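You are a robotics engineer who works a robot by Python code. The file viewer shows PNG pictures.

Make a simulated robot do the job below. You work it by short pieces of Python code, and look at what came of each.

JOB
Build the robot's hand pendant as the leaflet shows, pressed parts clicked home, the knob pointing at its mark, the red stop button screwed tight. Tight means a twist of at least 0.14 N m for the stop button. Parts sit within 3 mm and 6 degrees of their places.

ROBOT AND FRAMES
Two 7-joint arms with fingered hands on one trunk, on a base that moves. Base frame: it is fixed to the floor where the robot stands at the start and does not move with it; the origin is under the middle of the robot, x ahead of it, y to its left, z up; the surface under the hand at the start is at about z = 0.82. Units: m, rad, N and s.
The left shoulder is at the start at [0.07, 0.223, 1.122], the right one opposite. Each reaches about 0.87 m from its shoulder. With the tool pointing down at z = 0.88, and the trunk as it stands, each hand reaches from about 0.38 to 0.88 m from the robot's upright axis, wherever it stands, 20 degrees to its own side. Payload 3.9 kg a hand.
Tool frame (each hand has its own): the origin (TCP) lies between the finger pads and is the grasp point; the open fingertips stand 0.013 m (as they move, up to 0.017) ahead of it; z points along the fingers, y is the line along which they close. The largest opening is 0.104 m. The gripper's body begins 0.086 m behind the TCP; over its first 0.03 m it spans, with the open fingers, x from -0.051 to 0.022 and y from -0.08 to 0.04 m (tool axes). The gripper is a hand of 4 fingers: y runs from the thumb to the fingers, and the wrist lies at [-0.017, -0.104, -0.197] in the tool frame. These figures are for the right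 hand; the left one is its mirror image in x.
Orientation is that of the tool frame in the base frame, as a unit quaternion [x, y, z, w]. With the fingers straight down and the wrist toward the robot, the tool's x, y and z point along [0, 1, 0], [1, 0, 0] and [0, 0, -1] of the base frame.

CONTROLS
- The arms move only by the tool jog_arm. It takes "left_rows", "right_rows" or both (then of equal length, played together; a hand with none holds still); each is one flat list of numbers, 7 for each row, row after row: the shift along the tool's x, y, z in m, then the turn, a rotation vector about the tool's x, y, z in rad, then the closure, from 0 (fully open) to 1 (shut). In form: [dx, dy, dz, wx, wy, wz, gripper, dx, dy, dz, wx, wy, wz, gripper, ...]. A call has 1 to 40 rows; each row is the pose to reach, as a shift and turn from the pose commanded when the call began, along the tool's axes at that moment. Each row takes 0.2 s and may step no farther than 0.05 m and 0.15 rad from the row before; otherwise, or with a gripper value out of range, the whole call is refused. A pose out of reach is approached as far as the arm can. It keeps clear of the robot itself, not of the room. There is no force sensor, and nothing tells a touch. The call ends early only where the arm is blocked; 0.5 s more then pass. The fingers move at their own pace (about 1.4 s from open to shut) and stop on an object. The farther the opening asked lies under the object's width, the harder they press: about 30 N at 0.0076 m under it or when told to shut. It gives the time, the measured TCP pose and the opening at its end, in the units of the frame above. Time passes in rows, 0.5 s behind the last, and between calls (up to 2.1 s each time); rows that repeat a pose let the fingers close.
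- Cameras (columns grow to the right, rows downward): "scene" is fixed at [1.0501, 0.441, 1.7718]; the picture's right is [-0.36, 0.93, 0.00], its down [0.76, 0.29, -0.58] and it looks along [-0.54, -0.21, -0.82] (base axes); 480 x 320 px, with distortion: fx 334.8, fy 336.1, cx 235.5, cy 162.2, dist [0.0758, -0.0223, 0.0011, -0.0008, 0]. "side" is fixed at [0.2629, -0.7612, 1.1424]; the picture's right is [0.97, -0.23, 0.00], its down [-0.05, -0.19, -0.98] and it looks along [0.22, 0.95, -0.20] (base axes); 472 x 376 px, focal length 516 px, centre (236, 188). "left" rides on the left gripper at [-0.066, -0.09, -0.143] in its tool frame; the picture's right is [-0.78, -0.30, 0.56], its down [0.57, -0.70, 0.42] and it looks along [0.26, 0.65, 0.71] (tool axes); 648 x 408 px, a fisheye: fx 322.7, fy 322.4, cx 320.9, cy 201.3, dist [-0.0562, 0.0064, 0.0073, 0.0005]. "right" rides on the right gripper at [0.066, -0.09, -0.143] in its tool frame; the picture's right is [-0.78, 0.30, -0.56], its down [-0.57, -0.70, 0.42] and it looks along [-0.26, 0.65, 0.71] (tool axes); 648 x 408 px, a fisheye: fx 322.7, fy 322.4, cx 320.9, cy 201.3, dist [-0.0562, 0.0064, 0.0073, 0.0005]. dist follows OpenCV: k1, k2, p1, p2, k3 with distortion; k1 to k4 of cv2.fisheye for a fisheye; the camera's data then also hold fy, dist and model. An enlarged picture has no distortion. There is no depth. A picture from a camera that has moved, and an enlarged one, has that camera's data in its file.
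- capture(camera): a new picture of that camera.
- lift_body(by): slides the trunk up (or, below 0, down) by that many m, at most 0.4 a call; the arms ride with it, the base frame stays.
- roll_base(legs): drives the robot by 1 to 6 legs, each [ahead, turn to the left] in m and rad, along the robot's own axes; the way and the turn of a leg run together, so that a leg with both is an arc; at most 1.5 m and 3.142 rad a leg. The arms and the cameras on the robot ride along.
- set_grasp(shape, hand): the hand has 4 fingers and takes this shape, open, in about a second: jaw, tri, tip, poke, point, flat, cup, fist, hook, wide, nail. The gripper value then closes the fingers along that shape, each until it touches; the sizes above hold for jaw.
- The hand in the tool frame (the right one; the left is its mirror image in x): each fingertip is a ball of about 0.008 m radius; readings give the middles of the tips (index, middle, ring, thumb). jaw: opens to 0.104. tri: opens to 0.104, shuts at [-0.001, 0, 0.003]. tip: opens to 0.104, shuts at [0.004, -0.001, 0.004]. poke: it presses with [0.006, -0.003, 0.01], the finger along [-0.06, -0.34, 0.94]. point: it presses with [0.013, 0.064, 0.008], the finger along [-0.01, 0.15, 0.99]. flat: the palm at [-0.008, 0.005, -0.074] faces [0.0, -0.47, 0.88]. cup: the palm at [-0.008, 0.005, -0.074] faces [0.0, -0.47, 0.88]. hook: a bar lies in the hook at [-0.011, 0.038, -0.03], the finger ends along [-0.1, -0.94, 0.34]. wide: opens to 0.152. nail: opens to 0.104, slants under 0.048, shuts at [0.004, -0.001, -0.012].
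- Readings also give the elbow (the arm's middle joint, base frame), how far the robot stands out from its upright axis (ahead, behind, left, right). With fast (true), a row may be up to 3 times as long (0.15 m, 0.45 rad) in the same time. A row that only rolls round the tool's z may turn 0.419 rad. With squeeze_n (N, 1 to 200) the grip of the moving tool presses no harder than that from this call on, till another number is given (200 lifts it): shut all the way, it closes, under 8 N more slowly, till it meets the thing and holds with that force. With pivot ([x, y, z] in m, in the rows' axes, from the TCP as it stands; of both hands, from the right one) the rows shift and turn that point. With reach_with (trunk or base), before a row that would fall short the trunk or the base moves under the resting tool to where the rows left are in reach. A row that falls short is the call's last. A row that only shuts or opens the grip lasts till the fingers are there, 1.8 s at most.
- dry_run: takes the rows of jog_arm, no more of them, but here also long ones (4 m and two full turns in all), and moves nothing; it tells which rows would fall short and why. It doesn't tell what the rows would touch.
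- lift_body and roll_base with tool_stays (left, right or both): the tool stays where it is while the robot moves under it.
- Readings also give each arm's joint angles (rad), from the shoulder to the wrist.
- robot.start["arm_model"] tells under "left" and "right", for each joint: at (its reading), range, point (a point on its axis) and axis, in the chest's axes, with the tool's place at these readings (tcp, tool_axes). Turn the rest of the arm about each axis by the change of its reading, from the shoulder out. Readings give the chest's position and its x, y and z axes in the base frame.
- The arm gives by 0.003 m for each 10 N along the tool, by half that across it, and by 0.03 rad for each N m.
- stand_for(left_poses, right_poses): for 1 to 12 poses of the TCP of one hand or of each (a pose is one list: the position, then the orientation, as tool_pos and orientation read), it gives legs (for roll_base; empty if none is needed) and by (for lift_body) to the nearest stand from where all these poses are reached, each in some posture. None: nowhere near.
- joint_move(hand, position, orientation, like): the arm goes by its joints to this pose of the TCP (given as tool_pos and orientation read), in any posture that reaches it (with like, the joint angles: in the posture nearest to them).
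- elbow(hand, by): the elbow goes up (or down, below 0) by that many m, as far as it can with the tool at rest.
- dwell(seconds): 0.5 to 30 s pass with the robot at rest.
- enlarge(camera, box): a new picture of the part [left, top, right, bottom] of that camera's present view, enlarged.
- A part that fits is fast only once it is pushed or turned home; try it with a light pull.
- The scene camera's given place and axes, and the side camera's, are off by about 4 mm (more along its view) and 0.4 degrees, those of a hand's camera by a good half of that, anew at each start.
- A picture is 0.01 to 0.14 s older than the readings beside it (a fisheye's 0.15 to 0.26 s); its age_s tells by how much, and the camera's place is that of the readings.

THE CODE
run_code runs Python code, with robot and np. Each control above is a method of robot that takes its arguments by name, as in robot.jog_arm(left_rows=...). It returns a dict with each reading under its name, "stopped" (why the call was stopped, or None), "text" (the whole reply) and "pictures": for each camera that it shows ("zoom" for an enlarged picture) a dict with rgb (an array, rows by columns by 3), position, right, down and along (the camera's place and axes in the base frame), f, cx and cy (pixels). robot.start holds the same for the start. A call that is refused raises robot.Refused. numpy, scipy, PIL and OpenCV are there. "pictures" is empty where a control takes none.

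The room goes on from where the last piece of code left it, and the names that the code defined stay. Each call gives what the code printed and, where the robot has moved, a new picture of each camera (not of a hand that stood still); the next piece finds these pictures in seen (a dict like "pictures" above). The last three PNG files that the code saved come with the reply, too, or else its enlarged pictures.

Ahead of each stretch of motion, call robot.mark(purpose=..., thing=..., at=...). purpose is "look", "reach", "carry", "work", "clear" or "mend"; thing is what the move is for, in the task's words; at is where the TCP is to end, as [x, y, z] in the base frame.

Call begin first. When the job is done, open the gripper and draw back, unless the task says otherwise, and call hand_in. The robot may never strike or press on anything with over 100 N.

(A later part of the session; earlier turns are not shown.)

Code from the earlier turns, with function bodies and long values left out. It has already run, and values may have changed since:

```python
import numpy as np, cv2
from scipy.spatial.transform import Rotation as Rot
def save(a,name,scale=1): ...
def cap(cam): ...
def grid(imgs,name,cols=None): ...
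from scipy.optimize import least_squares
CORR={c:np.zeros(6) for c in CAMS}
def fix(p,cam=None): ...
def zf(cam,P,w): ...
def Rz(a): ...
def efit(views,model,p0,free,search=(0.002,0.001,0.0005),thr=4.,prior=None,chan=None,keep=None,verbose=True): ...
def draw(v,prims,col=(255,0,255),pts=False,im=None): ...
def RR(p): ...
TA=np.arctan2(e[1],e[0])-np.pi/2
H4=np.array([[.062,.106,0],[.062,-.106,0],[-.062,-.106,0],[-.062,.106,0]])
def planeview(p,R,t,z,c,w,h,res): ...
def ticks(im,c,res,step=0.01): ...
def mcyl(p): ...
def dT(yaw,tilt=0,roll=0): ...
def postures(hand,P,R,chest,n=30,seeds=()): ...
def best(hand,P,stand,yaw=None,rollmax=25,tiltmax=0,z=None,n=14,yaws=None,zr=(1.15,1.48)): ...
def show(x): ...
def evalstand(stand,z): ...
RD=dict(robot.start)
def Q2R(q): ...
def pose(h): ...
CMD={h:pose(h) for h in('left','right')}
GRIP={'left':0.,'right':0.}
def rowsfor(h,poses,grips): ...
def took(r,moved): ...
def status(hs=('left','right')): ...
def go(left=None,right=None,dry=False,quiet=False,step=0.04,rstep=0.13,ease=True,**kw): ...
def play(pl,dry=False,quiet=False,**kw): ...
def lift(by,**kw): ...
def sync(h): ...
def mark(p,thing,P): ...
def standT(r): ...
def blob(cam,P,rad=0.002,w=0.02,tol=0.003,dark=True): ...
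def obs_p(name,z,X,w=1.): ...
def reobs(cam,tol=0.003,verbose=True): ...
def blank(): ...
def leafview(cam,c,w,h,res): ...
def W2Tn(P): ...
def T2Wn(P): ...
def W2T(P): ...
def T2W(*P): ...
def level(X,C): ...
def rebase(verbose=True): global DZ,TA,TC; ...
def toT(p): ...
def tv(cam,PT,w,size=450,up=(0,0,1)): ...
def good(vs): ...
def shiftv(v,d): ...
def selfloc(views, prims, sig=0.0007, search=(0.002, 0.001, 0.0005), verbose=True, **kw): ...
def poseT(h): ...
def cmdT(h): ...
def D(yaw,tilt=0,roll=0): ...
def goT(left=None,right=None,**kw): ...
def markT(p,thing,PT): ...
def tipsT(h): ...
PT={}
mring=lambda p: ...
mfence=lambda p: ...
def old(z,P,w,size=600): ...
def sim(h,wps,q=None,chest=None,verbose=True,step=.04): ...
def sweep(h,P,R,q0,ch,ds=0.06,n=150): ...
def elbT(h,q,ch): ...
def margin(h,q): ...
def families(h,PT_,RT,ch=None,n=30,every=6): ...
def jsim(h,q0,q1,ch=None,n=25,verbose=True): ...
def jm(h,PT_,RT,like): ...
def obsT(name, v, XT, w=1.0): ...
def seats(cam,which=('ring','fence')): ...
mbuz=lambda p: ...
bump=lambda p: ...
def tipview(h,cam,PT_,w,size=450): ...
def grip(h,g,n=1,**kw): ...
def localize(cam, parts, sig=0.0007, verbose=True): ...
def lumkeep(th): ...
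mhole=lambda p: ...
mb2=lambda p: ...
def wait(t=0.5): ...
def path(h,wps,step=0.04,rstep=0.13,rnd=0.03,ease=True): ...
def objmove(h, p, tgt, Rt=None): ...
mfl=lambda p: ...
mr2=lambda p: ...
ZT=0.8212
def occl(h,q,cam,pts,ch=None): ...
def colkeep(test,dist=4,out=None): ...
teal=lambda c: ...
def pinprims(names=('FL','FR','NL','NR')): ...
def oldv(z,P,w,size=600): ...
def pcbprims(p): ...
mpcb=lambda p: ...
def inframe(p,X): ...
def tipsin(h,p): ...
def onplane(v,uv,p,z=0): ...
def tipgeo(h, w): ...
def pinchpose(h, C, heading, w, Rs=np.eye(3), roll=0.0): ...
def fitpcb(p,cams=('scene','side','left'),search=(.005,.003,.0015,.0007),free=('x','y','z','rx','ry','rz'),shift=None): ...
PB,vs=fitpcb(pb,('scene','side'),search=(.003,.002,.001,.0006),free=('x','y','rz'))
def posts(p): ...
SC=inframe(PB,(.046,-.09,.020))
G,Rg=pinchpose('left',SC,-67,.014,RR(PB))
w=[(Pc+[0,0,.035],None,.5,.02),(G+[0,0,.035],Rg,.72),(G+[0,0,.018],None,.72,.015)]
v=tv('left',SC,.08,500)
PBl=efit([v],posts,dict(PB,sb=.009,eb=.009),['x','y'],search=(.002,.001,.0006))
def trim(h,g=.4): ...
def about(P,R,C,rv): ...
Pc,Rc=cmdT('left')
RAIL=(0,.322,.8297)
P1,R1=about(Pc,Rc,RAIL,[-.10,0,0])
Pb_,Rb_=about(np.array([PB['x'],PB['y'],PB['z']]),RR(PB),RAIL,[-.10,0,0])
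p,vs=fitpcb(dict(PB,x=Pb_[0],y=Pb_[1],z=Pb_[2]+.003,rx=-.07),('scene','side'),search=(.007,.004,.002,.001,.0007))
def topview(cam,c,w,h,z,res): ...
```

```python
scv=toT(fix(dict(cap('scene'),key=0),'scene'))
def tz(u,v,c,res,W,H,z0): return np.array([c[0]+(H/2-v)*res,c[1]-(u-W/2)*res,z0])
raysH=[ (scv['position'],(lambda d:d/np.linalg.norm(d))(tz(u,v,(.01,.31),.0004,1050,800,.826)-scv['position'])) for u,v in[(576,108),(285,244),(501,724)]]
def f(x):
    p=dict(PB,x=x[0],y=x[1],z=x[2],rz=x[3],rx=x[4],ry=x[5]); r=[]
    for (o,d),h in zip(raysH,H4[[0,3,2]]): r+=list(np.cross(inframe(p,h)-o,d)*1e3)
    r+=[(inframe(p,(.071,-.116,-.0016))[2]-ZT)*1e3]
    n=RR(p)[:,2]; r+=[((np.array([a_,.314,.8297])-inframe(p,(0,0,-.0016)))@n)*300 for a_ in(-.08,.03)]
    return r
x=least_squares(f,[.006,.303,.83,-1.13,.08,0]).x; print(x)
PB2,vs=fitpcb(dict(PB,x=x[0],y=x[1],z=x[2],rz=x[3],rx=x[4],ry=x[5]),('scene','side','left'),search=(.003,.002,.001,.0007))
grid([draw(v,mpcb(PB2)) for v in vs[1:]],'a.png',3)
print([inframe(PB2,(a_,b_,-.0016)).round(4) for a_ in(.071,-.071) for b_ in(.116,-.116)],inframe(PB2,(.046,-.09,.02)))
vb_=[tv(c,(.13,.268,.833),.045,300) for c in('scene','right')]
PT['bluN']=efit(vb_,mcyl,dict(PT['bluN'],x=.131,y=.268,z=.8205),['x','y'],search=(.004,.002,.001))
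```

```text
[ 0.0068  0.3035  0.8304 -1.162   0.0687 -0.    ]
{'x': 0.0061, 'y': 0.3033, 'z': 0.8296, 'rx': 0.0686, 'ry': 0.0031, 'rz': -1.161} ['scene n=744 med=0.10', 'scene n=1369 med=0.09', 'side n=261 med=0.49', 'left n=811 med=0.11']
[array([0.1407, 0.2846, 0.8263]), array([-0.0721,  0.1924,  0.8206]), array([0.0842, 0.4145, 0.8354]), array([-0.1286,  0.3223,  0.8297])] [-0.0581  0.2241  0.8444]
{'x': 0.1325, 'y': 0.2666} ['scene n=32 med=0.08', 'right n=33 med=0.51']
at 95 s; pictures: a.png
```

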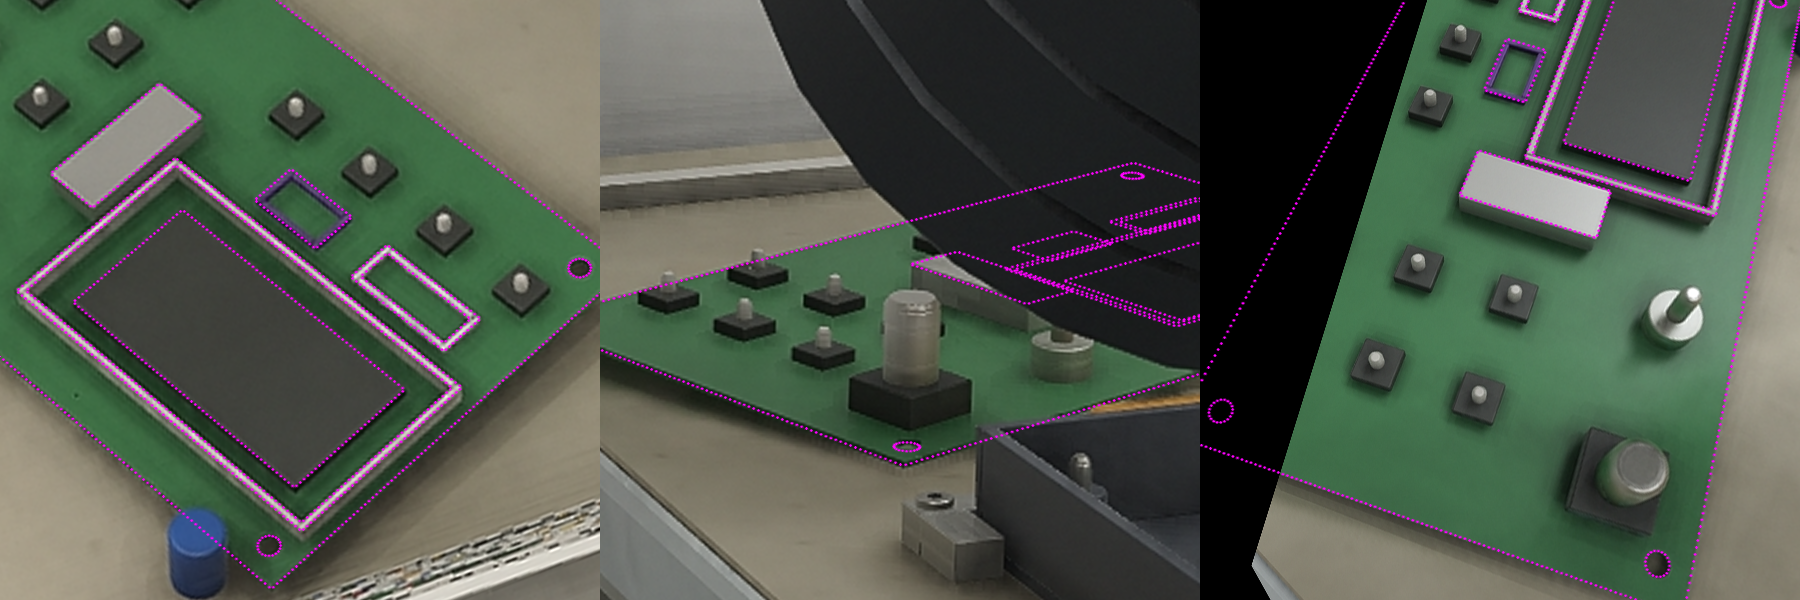

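```python
PB=PB2; SC=inframe(PB,(.046,-.09,.020))
def tilt_of(p): return Rot.from_rotvec([p.get('rx',0),p.get('ry',0),0]).as_matrix()
Pc,Rc=cmdT('left')
for y in(-90,-105,-120,-133):
    w=[(Pc+[0,0,.01],None),(SC+[0,0,.03],tilt_of(PB)@D(y)),(SC,None)]
    print(y); q,m=sim('left',w)
    q,m=sim('left',w+[((.0,.17,.87),D(y+66.5)),((.046,-.09,.875),None),((.046,-.09,.862),None)])
```

```text
-90
sim left 8 rows err 0.0000 {'leaf': 0.111, 'wall': 0.061, 'fence': 0.707, 'table': 0.139, 'body': 0.177} [-0.24  1.1  -0.38  2.17  1.35 -1.07 -1.11]
sim left 24 rows err 0.0001 {'leaf': 0.093, 'wall': 0.06, 'fence': 0.438, 'table': 0.125, 'body': 0.025} [-0.06  0.01 -0.85  1.78 -0.31 -1.15  0.45]
-105
sim left 10 rows err 0.0000 {'leaf': 0.11, 'wall': 0.06, 'fence': 0.706, 'table': 0.138, 'body': 0.177} [-0.11  1.1  -0.45  2.11  1.44 -1.22 -1.32]
sim left 26 rows err 0.0001 {'leaf': 0.095, 'wall': 0.06, 'fence': 0.433, 'table': 0.118, 'body': 0.051} [ 0.05  0.15 -0.87  1.84 -0.03 -1.12  0.26]
-120
sim left 12 rows err 0.0000 {'leaf': 0.11, 'wall': 0.063, 'fence': 0.706, 'table': 0.136, 'body': 0.178} [ 0.01  1.08 -0.53  2.06  1.48 -1.37 -1.5 ]
sim left 28 rows err 0.0001 {'leaf': 0.096, 'wall': 0.063, 'fence': 0.428, 'table': 0.115, 'body': 0.072} [ 0.16  0.26 -0.88  1.86  0.26 -1.1   0.05]
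-133
sim left 14 rows err 0.0000 {'leaf': 0.11, 'wall': 0.067, 'fence': 0.706, 'table': 0.135, 'body': 0.178} [ 0.1   1.06 -0.61  2.02  1.49 -1.49 -1.65]
sim left 30 rows err 0.0001 {'leaf': 0.101, 'wall': 0.067, 'fence': 0.426, 'table': 0.121, 'body': 0.092} [ 0.25  0.34 -0.89  1.86  0.5  -1.09 -0.16]
at 95 s; pictures: none, as the robot has not moved
```

```python
def tripose(h,C,yaw,d,Rs=np.eye(3)):
    s=1 if h=='right' else -1; rr=d/2+.005; yf=np.sqrt(max(rr**2-.0093**2,1e-6)); R=Rs@D(yaw,-1.)
    return np.array(C)-R@np.array([-s*.0012,(rr-yf)/2-.0003,.0035]),R
G,Rg=tripose('left',SC,-125,.014,tilt_of(PB))
markT('mend','circuit board',G)
r=robot.set_grasp(shape='tri',hand='left'); took(r,('left',)); GRIP['left']=0; print(np.round(np.array(RD['left_fingertips'])*1e3,1).tolist())
zax=RR(PB)[:,2]
goT(left=[(Pc+[-.02,.01,.012],None,.1,.02),(G+zax*.03,Rg,.72),(G+zax*.018,None,.74,.01)]); wait(); trim('left')
reobs('left')
v=tv('left',SC,.08,500); PBl=efit([v],posts,dict(PB,sb=.009,eb=.009),['x','y'],search=(.002,.001,.0006)); print(tipsin('left',PBl)[[0,1,3]])
print('stud in tool frame',(inframe(PBl,(.046,-.09,.020))-poseT('left')[0])@poseT('left')[1])
grid([draw(v,posts(PBl))],'a.png')
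```

```text
[[-11.8, 53.7, 4.2], [10.8, 50.7, 4.0], [30.3, -7.2, -54.4], [-0.5, -55.5, 3.0]]
left T [-0.0574  0.2257  0.8659] err mm [ 0.5  0.8 -0. ] mrad [-2. -1.  0.] gap 0.0257 q [0.035, 1.101, -0.503, 2.087, 1.546, -1.45, -1.548] {'leaf': 0.183, 'wall': 0.067, 'fence': 0.717, 'table': 0.157, 'body': 0.229} chest z 1.3034
left 51 {'scFL': [-2.0, 2.4]}
{'x': 0.0051, 'y': 0.3048} ['left n=150 med=0.12']
[[  48.5 -111.3   38.8]
 [  65.8 -100.3   38.1]
 [  33.4  -69.8   38.7]]
stud in tool frame [-0.0002  0.0017  0.0217]
at 100 s; pictures: scene, left, side, a.png
```

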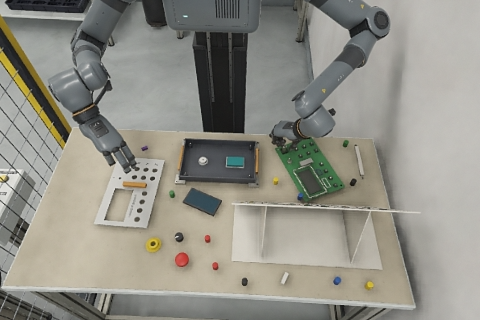

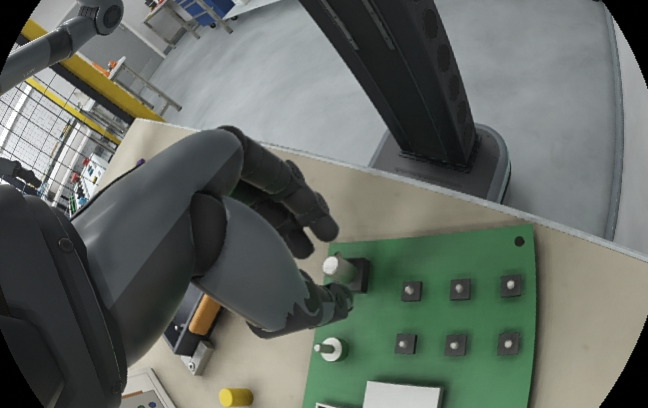

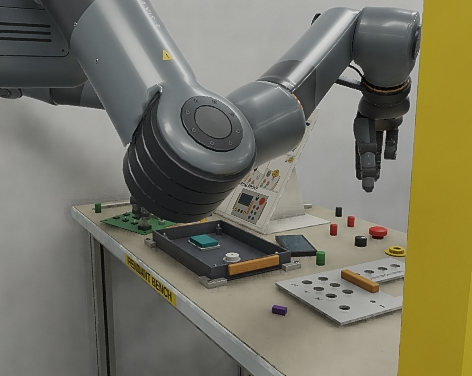

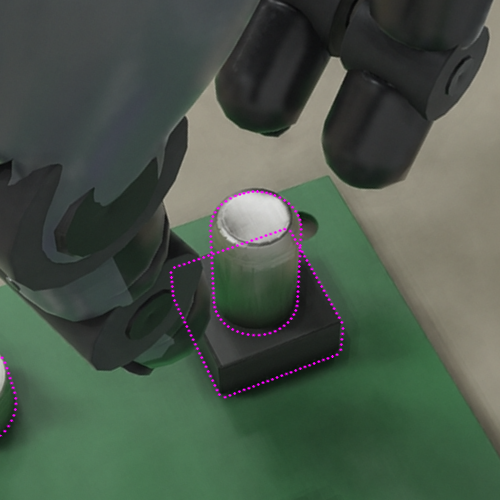

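```python
rebase(False); print({c:np.round(CORR[c]*1e3,1) for c in('left',)})
goT(left=[(G,Rg,None,.007)]); print(tipsin('left',PB)[[0,1,3]])
grip('left',1.0,squeeze_n=15); print(tipsin('left',PB)[[0,1,3]]); wait()
print(np.round(np.array(RD['left_fingertips'])*1e3,1).tolist())
grid([tv('left',SC,.06,500),tv('side',SC,.08,500)],'a.png')
```

```text
{'left': array([ 0.3,  0.3,  1.1, -1. ,  2.4,  2.3])}
left T [-0.0567  0.2264  0.8485] err mm [1.3 0.2 0.5] mrad [-2. -1. -0.] gap 0.0266 q [0.038, 1.075, -0.532, 2.044, 1.52, -1.435, -1.576] {'leaf': 0.175, 'wall': 0.071, 'fence': 0.717, 'table': 0.14, 'body': 0.229} chest z 1.3034
[[  47.7 -110.8   21. ]
 [  65.1  -99.8   20.4]
 [  32.7  -69.4   21. ]]
left gap 0.0078 [[-7.9, 10.6, 4.2], [10.9, 8.6, 3.8], [30.0, -7.9, -55.9], [0.3, -12.0, 1.5]]
[[  42.9 -101.3   20. ]
 [  57.9  -89.7   20.3]
 [  38.   -77.7   22.2]]
[[-7.9, 10.6, 4.2], [10.9, 9.3, 3.3], [29.8, -7.6, -60.8], [0.3, -12.0, 1.5]]
at 103 s; pictures: scene, left, side, a.png
```

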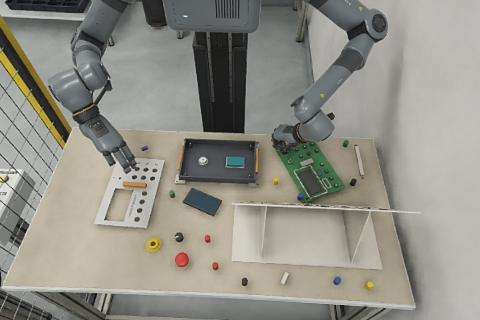

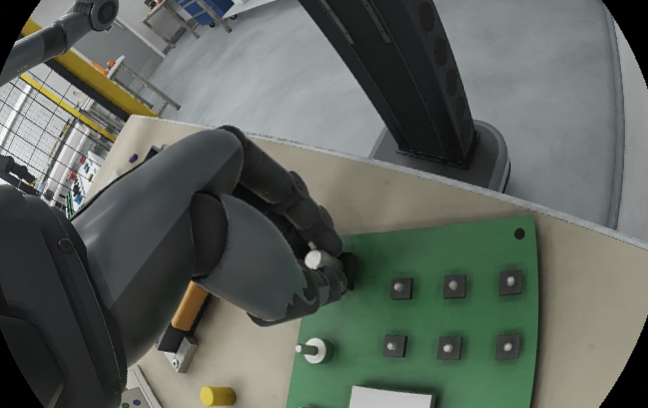

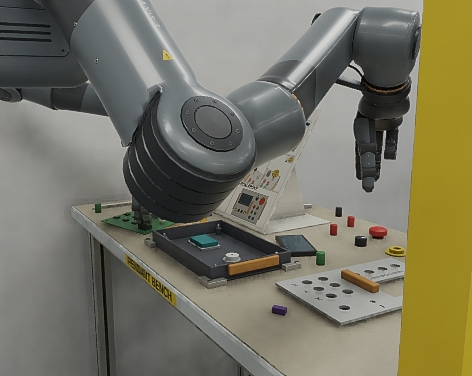

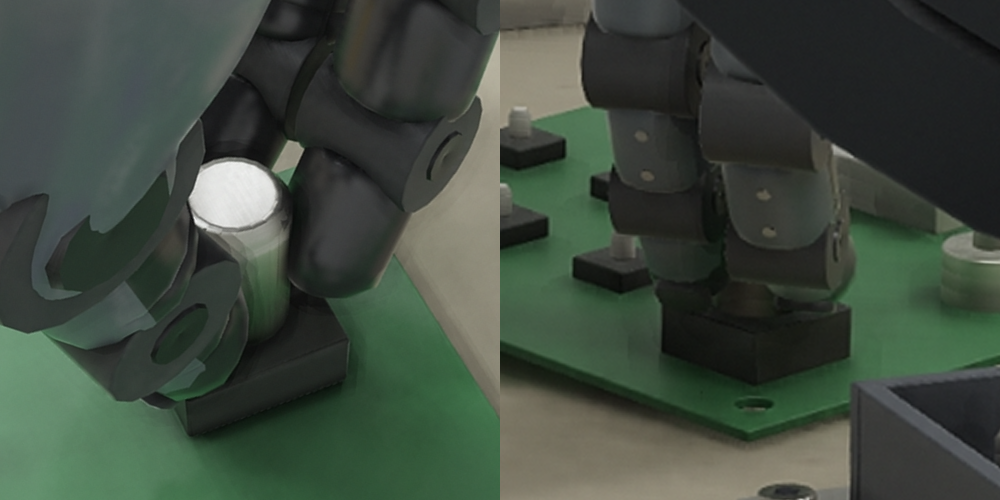

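```python
markT('carry','circuit board',(.046,-.09,.865))
goT(left=[(G+[0,0,.012],None,None,.003)]); wait(); print(np.round(np.array(RD['left_fingertips'])*1e3,1).tolist())
def fit2(cands,cams=('scene','left'),search=(.004,.002,.001,.0007),shift=None):
    best=None
    for c in cands:
        q,vs=fitpcb(c,cams,search,shift=shift); n=sum(len(v['_y']) for v in vs)
        if best is None or n>best[0]: best=(n,q,vs)
    return best[1:]
def withstud(p,S,**kw):
    q=dict(p,**kw); d=np.array(S)-inframe(q,(.046,-.09,.020)); q.update(x=q['x']+d[0],y=q['y']+d[1],z=q['z']+d[2]); return q
S1=SC+[0,0,.012]
p,vs=fit2([withstud(PB,S1),withstud(PB,S1,rx=-.03),withstud(PB,S1,rx=.02,ry=.03)])
print(tipsin('left',p)[[0,1,3]]); print([inframe(p,(a_,b_,-.0016)).round(4) for a_ in(.071,-.071) for b_ in(.116,-.116)])
grid([draw(v,mpcb(p)) for v in vs[1:]],'a.png',3)
```

```text
left T [-0.0585  0.2277  0.8619] err mm [-0.5  1.5  1.9] mrad [ 4.  1. -2.] gap 0.0063 q [0.037, 1.096, -0.513, 2.075, 1.536, -1.447, -1.552] {'leaf': 0.18, 'wall': 0.068, 'fence': 0.717, 'table': 0.153, 'body': 0.229} chest z 1.3034
[[-7.7, 8.6, 3.2], [10.9, 9.3, 3.3], [30.2, -4.2, -64.6], [0.3, -12.0, 1.5]]
{'x': 0.0052, 'y': 0.3038, 'z': 0.8397, 'rx': 0.1058, 'ry': 0.0279, 'rz': -1.1425} ['scene n=264 med=0.40', 'scene n=409 med=0.41', 'left n=630 med=0.25']
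{'x': 0.0079, 'y': 0.3032, 'z': 0.8337, 'rx': 0.0031, 'ry': 0.071, 'rz': -1.1701} ['scene n=735 med=0.13', 'scene n=1398 med=0.11', 'left n=680 med=0.19']
{'x': 0.0079, 'y': 0.3032, 'z': 0.8337, 'rx': 0.0033, 'ry': 0.071, 'rz': -1.1699} ['scene n=717 med=0.12', 'scene n=1395 med=0.11', 'left n=680 med=0.21']
[[  40.9 -103.4   19.6]
 [  57.   -94.1   19.7]
 [  36.8  -81.8   23. ]]
[array([0.1419, 0.2831, 0.8225]), array([-0.0712,  0.1925,  0.8373]), array([0.0867, 0.4138, 0.8268]), array([-0.1264,  0.3233,  0.8417])]
at 105 s; pictures: scene, left, side, a.png
```

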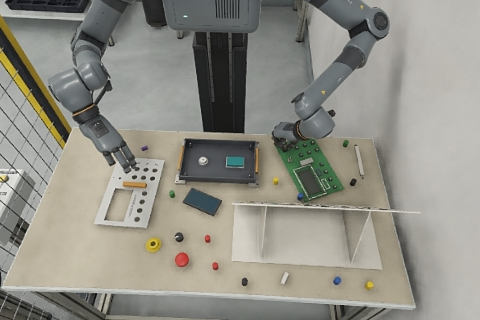

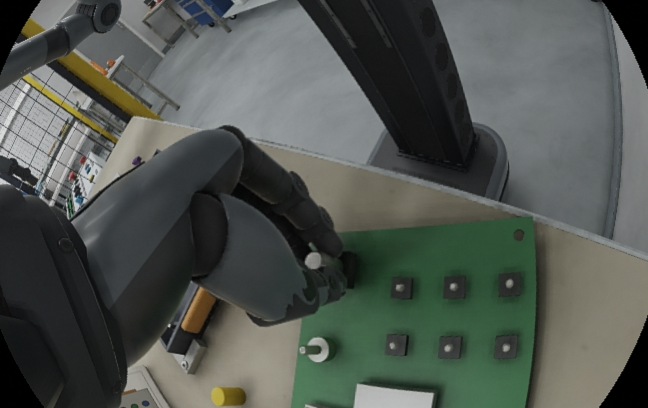

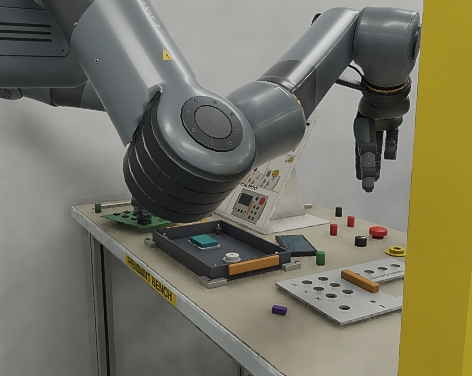

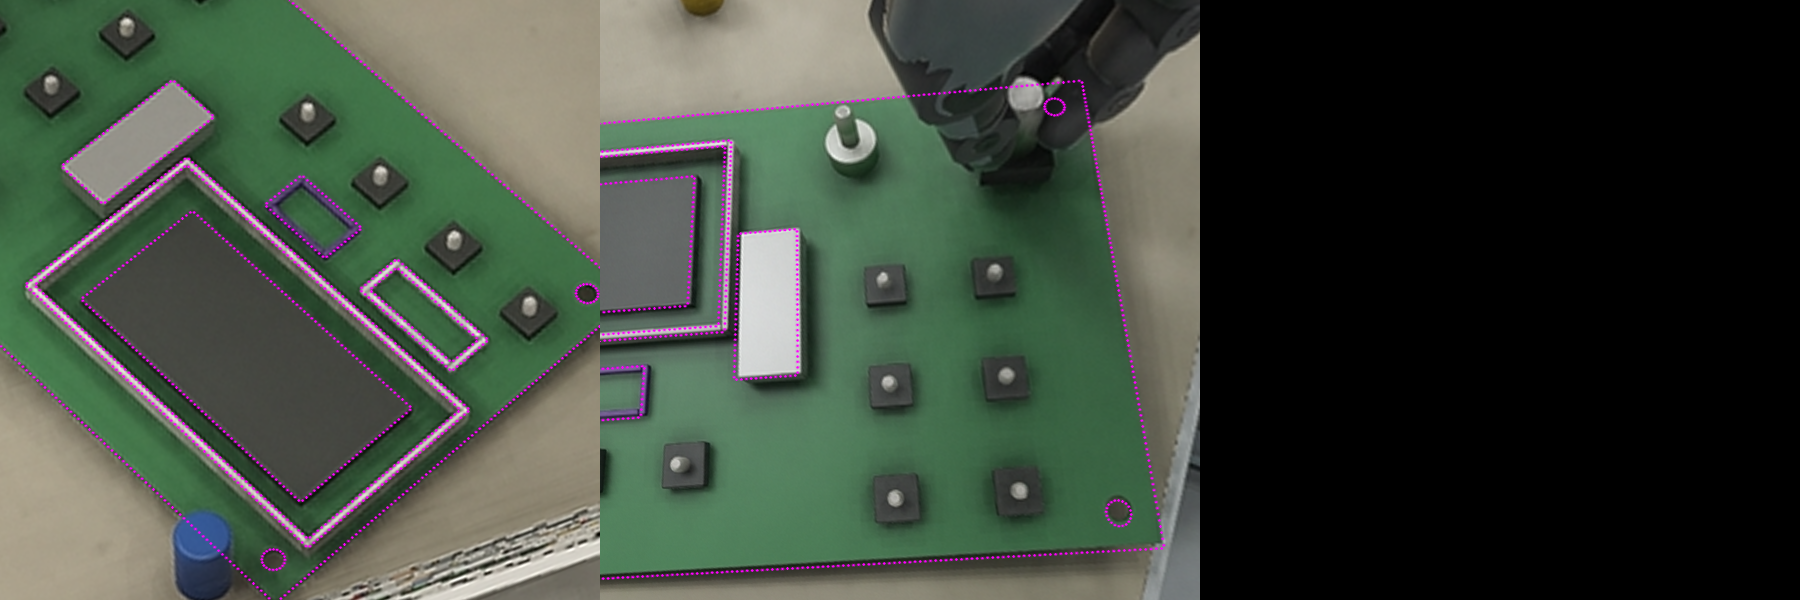

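```python
PB=p; S=inframe(PB,(.046,-.09,.020)); print(S)
def capclear(Sxy,rz):
    out={}
    for n in('bluN','blkN','grnL','yelN'):
        q=Rz(-rz)[:2,:2]@(np.array([PT[n]['x'],PT[n]['y']])-Sxy)+[.046,-.09]
        out[n]=np.linalg.norm(np.maximum(abs(q)-[.071,.116],0))-.008
    C=np.array([Rz(rz)[:2,:2]@(np.array([a_,b_])-[.046,-.09])+Sxy for a_ in(.071,-.071) for b_ in(.116,-.116)])
    out['tray']=C[:,1].min()-.137; out['leaf']=.152-C[:,0].max(); return out
ts=np.linspace(0,1,21); S_end=np.array([.005,.178]); 
def Sat(t): return S[:2]+(S_end-S[:2])*np.array([t,1-(1-t)**2.2])
for t in ts[::2]: print(round(t,2),{k:int(v*1e3) for k,v in capclear(Sat(t),PB['rz']*(1-t)).items()})
```

```text
[-0.0555  0.2256  0.858 ]
0.0 {'bluN': 2, 'blkN': 28, 'grnL': 89, 'yelN': 46, 'tray': 55, 'leaf': 8}
0.1 {'bluN': 12, 'blkN': 16, 'grnL': 94, 'yelN': 46, 'tray': 44, 'leaf': 10}
0.2 {'bluN': 23, 'blkN': 13, 'grnL': 94, 'yelN': 46, 'tray': 34, 'leaf': 14}
0.3 {'bluN': 34, 'blkN': 24, 'grnL': 91, 'yelN': 46, 'tray': 26, 'leaf': 21}
0.4 {'bluN': 44, 'blkN': 36, 'grnL': 84, 'yelN': 45, 'tray': 20, 'leaf': 31}
0.5 {'bluN': 55, 'blkN': 46, 'grnL': 74, 'yelN': 44, 'tray': 15, 'leaf': 42}
0.6 {'bluN': 65, 'blkN': 53, 'grnL': 60, 'yelN': 43, 'tray': 12, 'leaf': 55}
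0.7 {'bluN': 74, 'blkN': 57, 'grnL': 43, 'yelN': 41, 'tray': 11, 'leaf': 70}
0.8 {'bluN': 82, 'blkN': 58, 'grnL': 33, 'yelN': 39, 'tray': 11, 'leaf': 87}
0.9 {'bluN': 89, 'blkN': 56, 'grnL': 36, 'yelN': 36, 'tray': 12, 'leaf': 104}
1.0 {'bluN': 94, 'blkN': 59, 'grnL': 48, 'yelN': 32, 'tray': 14, 'leaf': 122}
at 105 s; pictures: none, as the robot has not moved
```

```python
def playT(h,poses,g=None,**kw):
    return play({h:([(T2W(P),Rz(TA)@R) for P,R in poses],g if isinstance(g,list) else [GRIP[h] if g is None else g]*len(poses))},**kw)
def smooth(n): u=np.arange(1,n+1)/n; return u*u*(3-2*u)*.6+u*.4
Pc,Rc=cmdT('left'); poses=[]
for t in smooth(16):
    dR=Rz(-PB['rz']*t); poses.append((np.r_[Sat(t),S[2]]+dR@(Pc-S),dR@Rc))
playT('left',poses); wait(); print(np.round(np.array(RD['left_fingertips'])*1e3,1).tolist())
S1=np.r_[S_end,S[2]]
p,vs=fit2([withstud(PB,S1,rz=z_,rx=-.04,ry=0) for z_ in(0,-.05,-.1)])
print(tipsin('left',p)[[0,1,3]]); print([inframe(p,(a_,b_,-.0016)).round(4) for a_ in(.071,-.071) for b_ in(.116,-.116)])
grid([draw(v,mpcb(p)) for v in vs[1:]],'a.png')
```

```text
left T [0.0047 0.1754 0.8612] err mm [ 1.2 -0.6  1.2] mrad [ 2.  1. -2.] gap 0.0056 q [-0.204, 0.895, -0.396, 2.19, 0.974, -0.99, -0.44] {'leaf': 0.103, 'wall': 0.1, 'fence': 0.692, 'table': 0.154, 'body': 0.173} chest z 1.3015
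[[-8.2, 9.3, 3.2], [10.7, 9.2, 4.3], [30.2, -4.2, -64.6], [0.3, -12.0, 1.5]]
{'x': -0.0371, 'y': 0.2673, 'z': 0.837, 'rx': -0.0506, 'ry': 0.0935, 'rz': -0.025} ['scene n=481 med=0.29', 'scene n=828 med=0.25', 'left n=483 med=0.21']
{'x': -0.0349, 'y': 0.2678, 'z': 0.8338, 'rx': -0.0412, 'ry': 0.0019, 'rz': -0.049} ['scene n=645 med=0.14', 'scene n=1463 med=0.11', 'left n=818 med=0.14']
{'x': -0.0349, 'y': 0.2678, 'z': 0.8338, 'rx': -0.0408, 'ry': 0.0018, 'rz': -0.0494} ['scene n=665 med=0.11', 'scene n=1412 med=0.10', 'left n=847 med=0.16']
[[  41.4 -103.1   20.4]
 [  56.8  -92.2   19. ]
 [  36.4  -80.9   23.5]]
[array([0.0416, 0.3801, 0.8274]), array([0.0303, 0.1485, 0.837 ]), array([-0.1002,  0.387 ,  0.8274]), array([-0.1115,  0.1555,  0.837 ])]
at 109 s; pictures: scene, left, side, a.png
```

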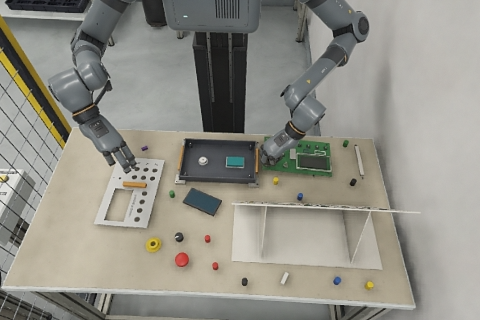

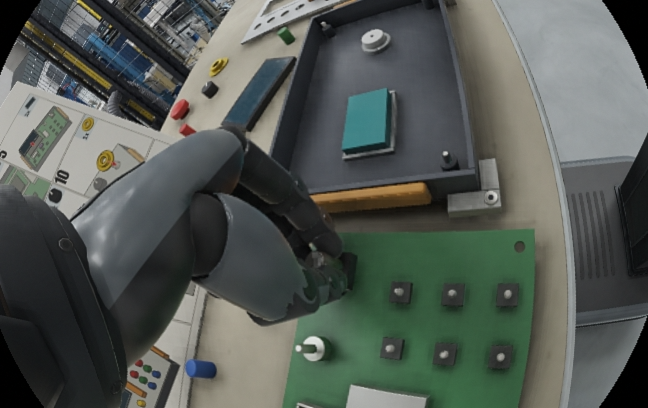

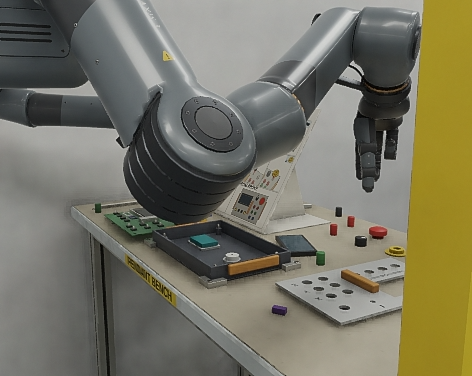

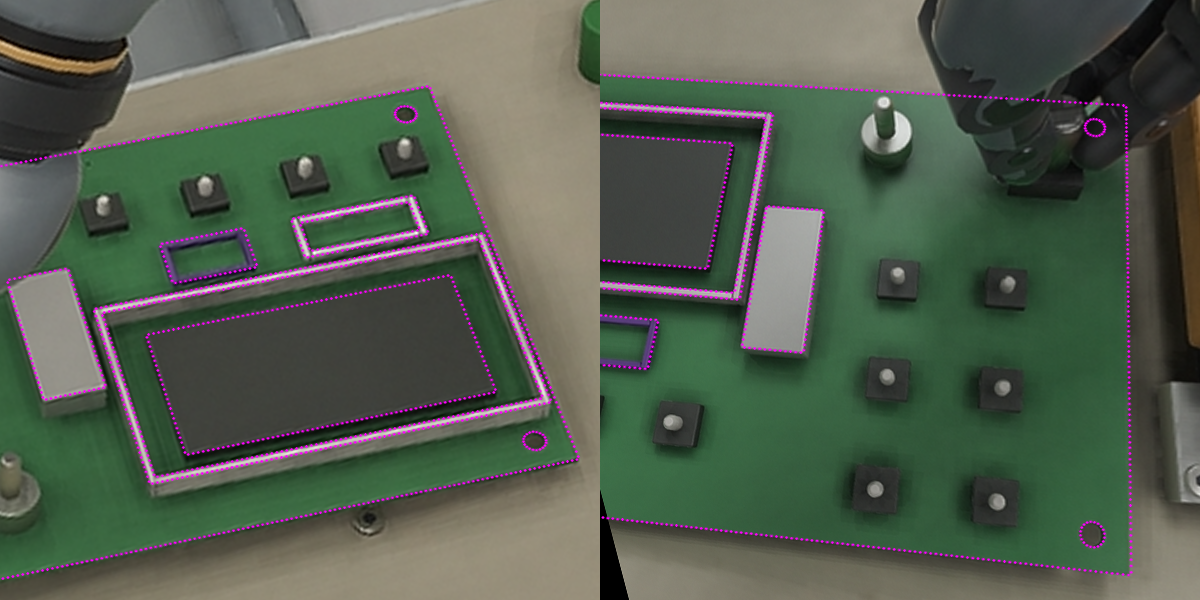

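```python
PB=p
def relpose(h,p):
    P,R=cmdT(h); Ro=RR(p); return Ro.T@(P-[p['x'],p['y'],p['z']]),Ro.T@R
REL=relpose('left',PB)
def boardpose(ac,bc,th,bf,zf,rz):
    th=np.radians(th); return dict(PB,x=ac,y=bc,z=zf+(bf-bc)*np.tan(th)+.0016,rx=-th,ry=0,rz=rz)
def toolfor(p,rel): return inframe(p,rel[0]),RR(p)@rel[1]
K=[boardpose(-.035,.2665,8.7,.381,.8212,-.04),boardpose(-.035,.243,7.6,.326,.8297,-.015),boardpose(-.034,.215,6.7,.326,.8297,.0)]
goT(left=[toolfor(K[0],REL)+(None,.006),toolfor(K[1],REL)+(None,.01),toolfor(K[2],REL)+(None,.01)],rstep=.04); wait()
print(np.round(np.array(RD['left_fingertips'])*1e3,1).tolist())
p,vs=fitpcb(K[2],('scene','side','left'),search=(.004,.002,.001,.0007))
print(tipsin('left',p)[[0,1,3]]); print([inframe(p,(a_,b_,-.0016)).round(4) for a_ in(.071,-.071) for b_ in(.116,-.116)])
grid([draw(v,mpcb(p)) for v in vs[1:3]],'a.png')
```

```text
left T [0.0085 0.1271 0.8777] err mm [-0.5 -0.2  0.4] mrad [-1.  5. -6.] gap 0.0056 q [-0.168, 0.82, -0.45, 2.224, 0.902, -0.991, -0.318] {'leaf': 0.106, 'wall': 0.116, 'fence': 0.646, 'table': 0.162, 'body': 0.15} chest z 1.3015
[[-8.2, 9.1, 3.4], [10.7, 9.2, 4.3], [30.2, -4.2, -64.6], [-0.4, -12.5, 3.6]]
{'x': -0.0366, 'y': 0.214, 'z': 0.8439, 'rx': -0.114, 'ry': 0.0025, 'rz': 0.0146} ['scene n=644 med=0.15', 'scene n=1388 med=0.11', 'side n=552 med=0.15', 'left n=529 med=0.56']
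[[  41.8 -102.8   20. ]
 [  57.5  -92.4   18.7]
 [  36.3  -80.6   21.1]]
[array([0.0326, 0.3301, 0.8288]), array([0.0361, 0.0997, 0.8552]), array([-0.1093,  0.3281,  0.8294]), array([-0.1059,  0.0976,  0.8558])]
at 112 s; pictures: scene, left, side, a.png
```

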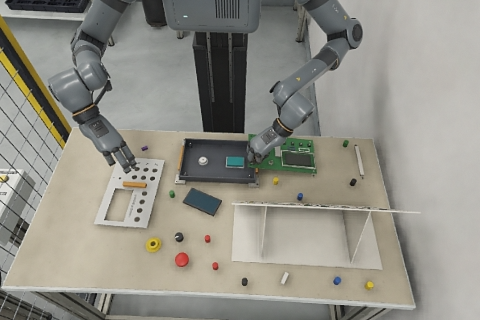

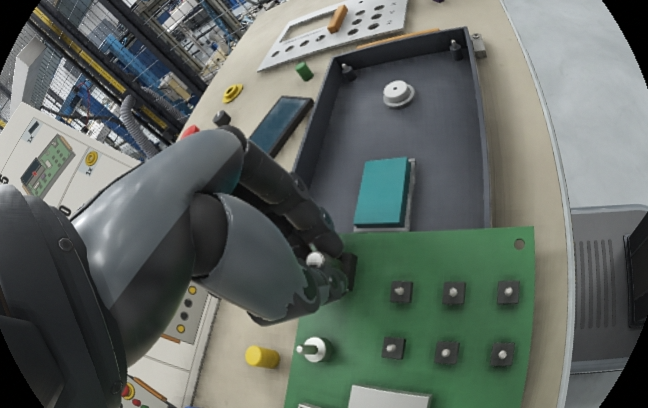

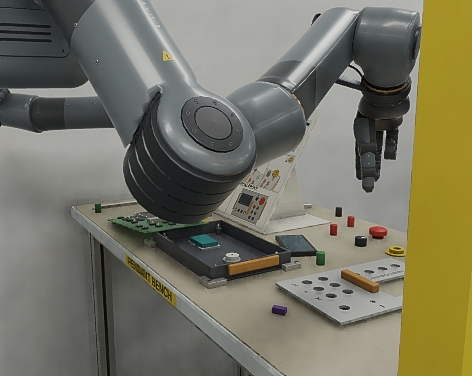

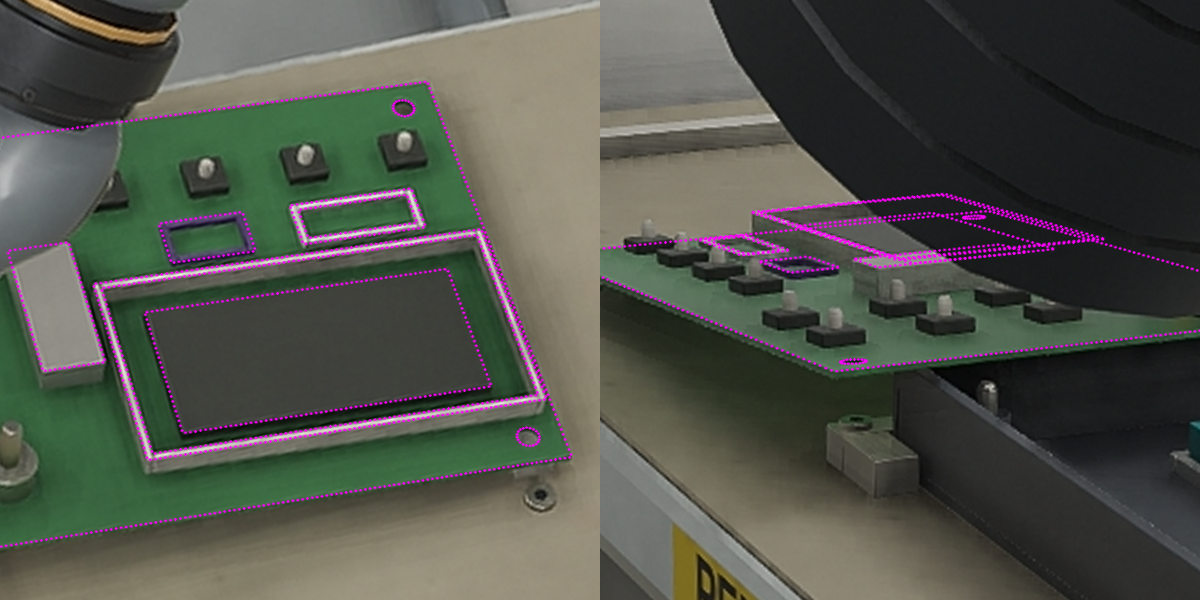

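```python
PB=p; REL=relpose('left',PB)
K=[boardpose(-.032,.197,5.9,.1315,.8497,.005),boardpose(-.022,.165,3.0,.1315,.8500,0),boardpose(-.008,.125,0.3,.1315,.8506,0),boardpose(0,.08,0,.125,.8512,0),boardpose(0,.013,0,.125,.8516,0)]
w=[toolfor(k,REL)+(None,s) for k,s in zip(K,(.008,.01,.012,.016,.016))]
sim('left',w)
goT(left=w,rstep=.04); wait(); trim('left')
print(np.round(np.array(RD['left_fingertips'])*1e3,1).tolist())
p,vs=fitpcb(K[-1],('scene','side'),search=(.005,.003,.0015,.0007))
print(tipsin('left',p)[[0,1,3]]); print([inframe(p,(a_,b_,-.0016)).round(4) for a_ in(.062,-.062) for b_ in(.106,-.106)])
grid([draw(v,mpcb(p)) for v in vs[1:3]],'a.png')
```

```text
sim left 18 rows err 0.0001 {'leaf': 0.088, 'wall': 0.117, 'fence': 0.437, 'table': 0.124, 'body': 0.084} [ 0.23  0.33 -0.89  1.91  0.38 -1.2   0.06]
left T [ 0.044  -0.0781  0.8776] err mm [-0.2 -0.5  1. ] mrad [-3.  0. -4.] gap 0.0061 q [0.23, 0.321, -0.885, 1.913, 0.375, -1.203, 0.058] {'leaf': 0.159, 'wall': 0.253, 'fence': 0.436, 'table': 0.125, 'body': 0.083} chest z 1.303
[[-8.2, 9.1, 3.4], [10.7, 9.2, 4.3], [30.2, -4.2, -64.6], [-0.2, -11.6, 1.3]]
{'x': -0.0001, 'y': 0.0126, 'z': 0.8528, 'rx': 0.0021, 'ry': 0.0023, 'rz': 0.0069} ['scene n=644 med=0.12', 'scene n=1443 med=0.10', 'side n=927 med=0.13']
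[[  41.4 -102.6   20.8]
 [  57.1  -92.2   19.6]
 [  36.7  -81.1   24.2]]
[array([0.0612, 0.1191, 0.8513]), array([ 0.0627, -0.0929,  0.8508]), array([-0.0628,  0.1182,  0.8516]), array([-0.0613, -0.0938,  0.8511])]
at 116 s; pictures: scene, left, side, a.png
```

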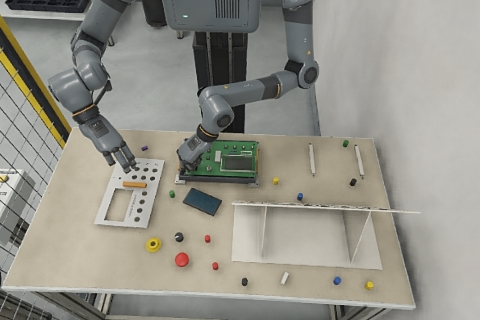

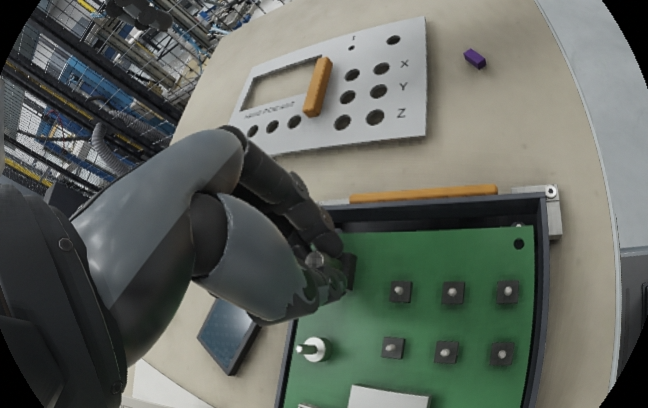

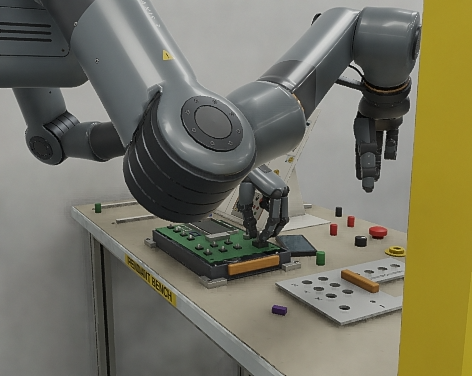

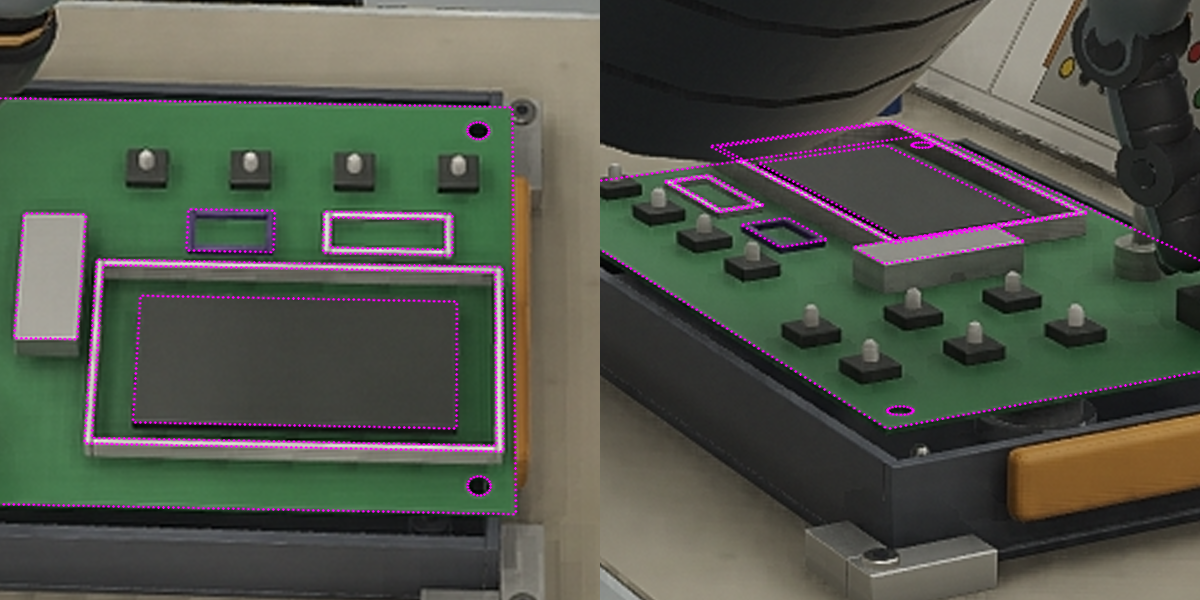

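```python
PB=p; REL=relpose('left',PB)
K=[boardpose(0,.0065,0,.125,.8505,0),boardpose(0,.0,0,.125,.8480,0)]
goT(left=[toolfor(k,REL)+(None,.003) for k in K],rstep=.02); wait()
p,vs=fit2([K[-1],dict(K[-1],z=K[-1]['z']-.004,rx=-.045)],('scene','side'))
print([inframe(p,(a_,b_,-.0016)).round(4) for a_ in(.062,-.062) for b_ in(.106,-.106)])
grid([tv('scene',(a_,b_,.845),.03,300) for a_,b_ in((.062,.106),(-.062,.106))]+[tv('left',(-.062,-.106,.848),.03,300),tv('side',(-.062,-.106,.848),.03,300)],'a.png',4)
```

```text
left T [ 0.0428 -0.0887  0.8728] err mm [-0.7  1.8 -1.1] mrad [ 4.  3. -1.] gap 0.0057 q [0.248, 0.293, -0.908, 1.878, 0.358, -1.199, 0.066] {'leaf': 0.167, 'wall': 0.262, 'fence': 0.423, 'table': 0.123, 'body': 0.081} chest z 1.3029
{'x': 0.0003, 'y': 0.0005, 'z': 0.8458, 'rx': -0.005, 'ry': 0.0005, 'rz': -0.0278} ['scene n=646 med=0.19', 'scene n=1344 med=0.14', 'side n=570 med=0.25']
{'x': 0.0, 'y': -0.0002, 'z': 0.8456, 'rx': -0.0415, 'ry': 0.0031, 'rz': -0.0019} ['scene n=644 med=0.12', 'scene n=1461 med=0.10', 'side n=983 med=0.19']
[array([0.0622, 0.1056, 0.8394]), array([ 0.0618, -0.1063,  0.8482]), array([-0.0618,  0.1058,  0.8398]), array([-0.0622, -0.106 ,  0.8486])]
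at 118 s; pictures: scene, left, side, a.png
```

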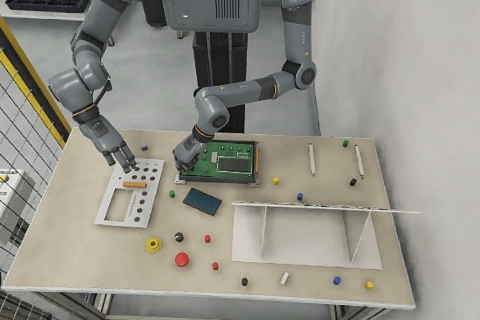

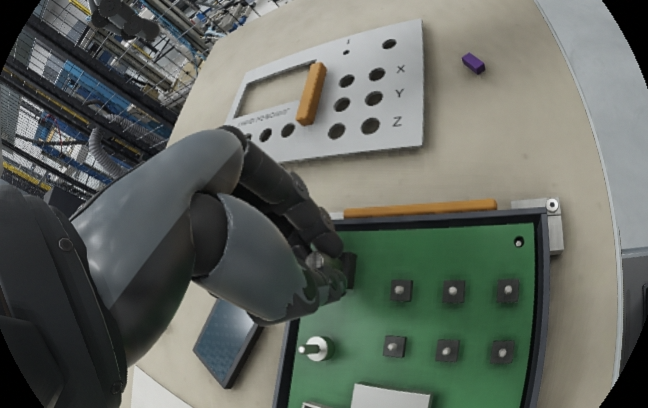

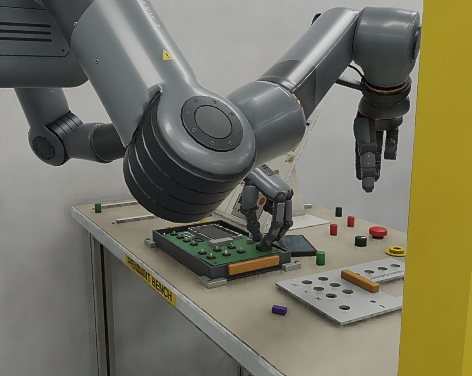

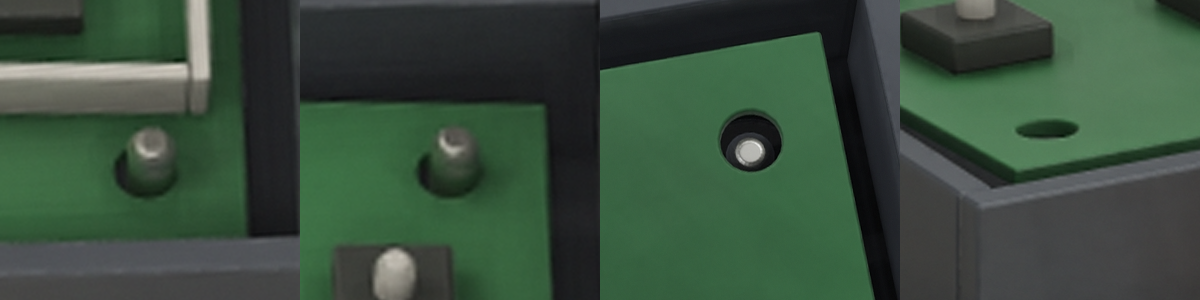

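```python
PB=p; REL=relpose('left',PB)
K=[boardpose(0,0,1.2,.106,.8393,0),boardpose(0,0,0,.106,.8393,0),boardpose(0,0,0,.106,.8365,0)]
goT(left=[toolfor(k,REL)+(None,.0025) for k in K],rstep=.02); wait()
p,vs=fitpcb(K[1],('scene','side'),search=(.003,.0015,.0007))
print([inframe(p,(a_,b_,-.0016)).round(4) for a_ in(.062,-.062) for b_ in(.106,-.106)])
grid([tv('scene',(a_,b_,.843),.03,300) for a_,b_ in((.062,.106),(-.062,.106))]+[tv('left',(-.062,-.106,.843),.03,300),tv('right',(.062,-.106,.843),.03,300)],'a.png',4)
```

```text
left T [ 0.0424 -0.0914  0.8649] err mm [-1.1  0.1  2.1] mrad [-0. -1. -3.] gap 0.0057 q [0.262, 0.279, -0.93, 1.843, 0.328, -1.208, 0.077] {'leaf': 0.168, 'wall': 0.266, 'fence': 0.42, 'table': 0.12, 'body': 0.08} chest z 1.3031
{'x': 0.0002, 'y': -0.0007, 'z': 0.841, 'rx': 0.0018, 'ry': 0.0025, 'rz': -0.0063} ['scene n=626 med=0.12', 'scene n=1368 med=0.09', 'side n=896 med=0.18']
[array([0.0628, 0.1049, 0.8394]), array([ 0.0615, -0.1071,  0.8391]), array([-0.0612,  0.1057,  0.8397]), array([-0.0625, -0.1063,  0.8394])]
at 120 s; pictures: scene, left, side, a.png
```

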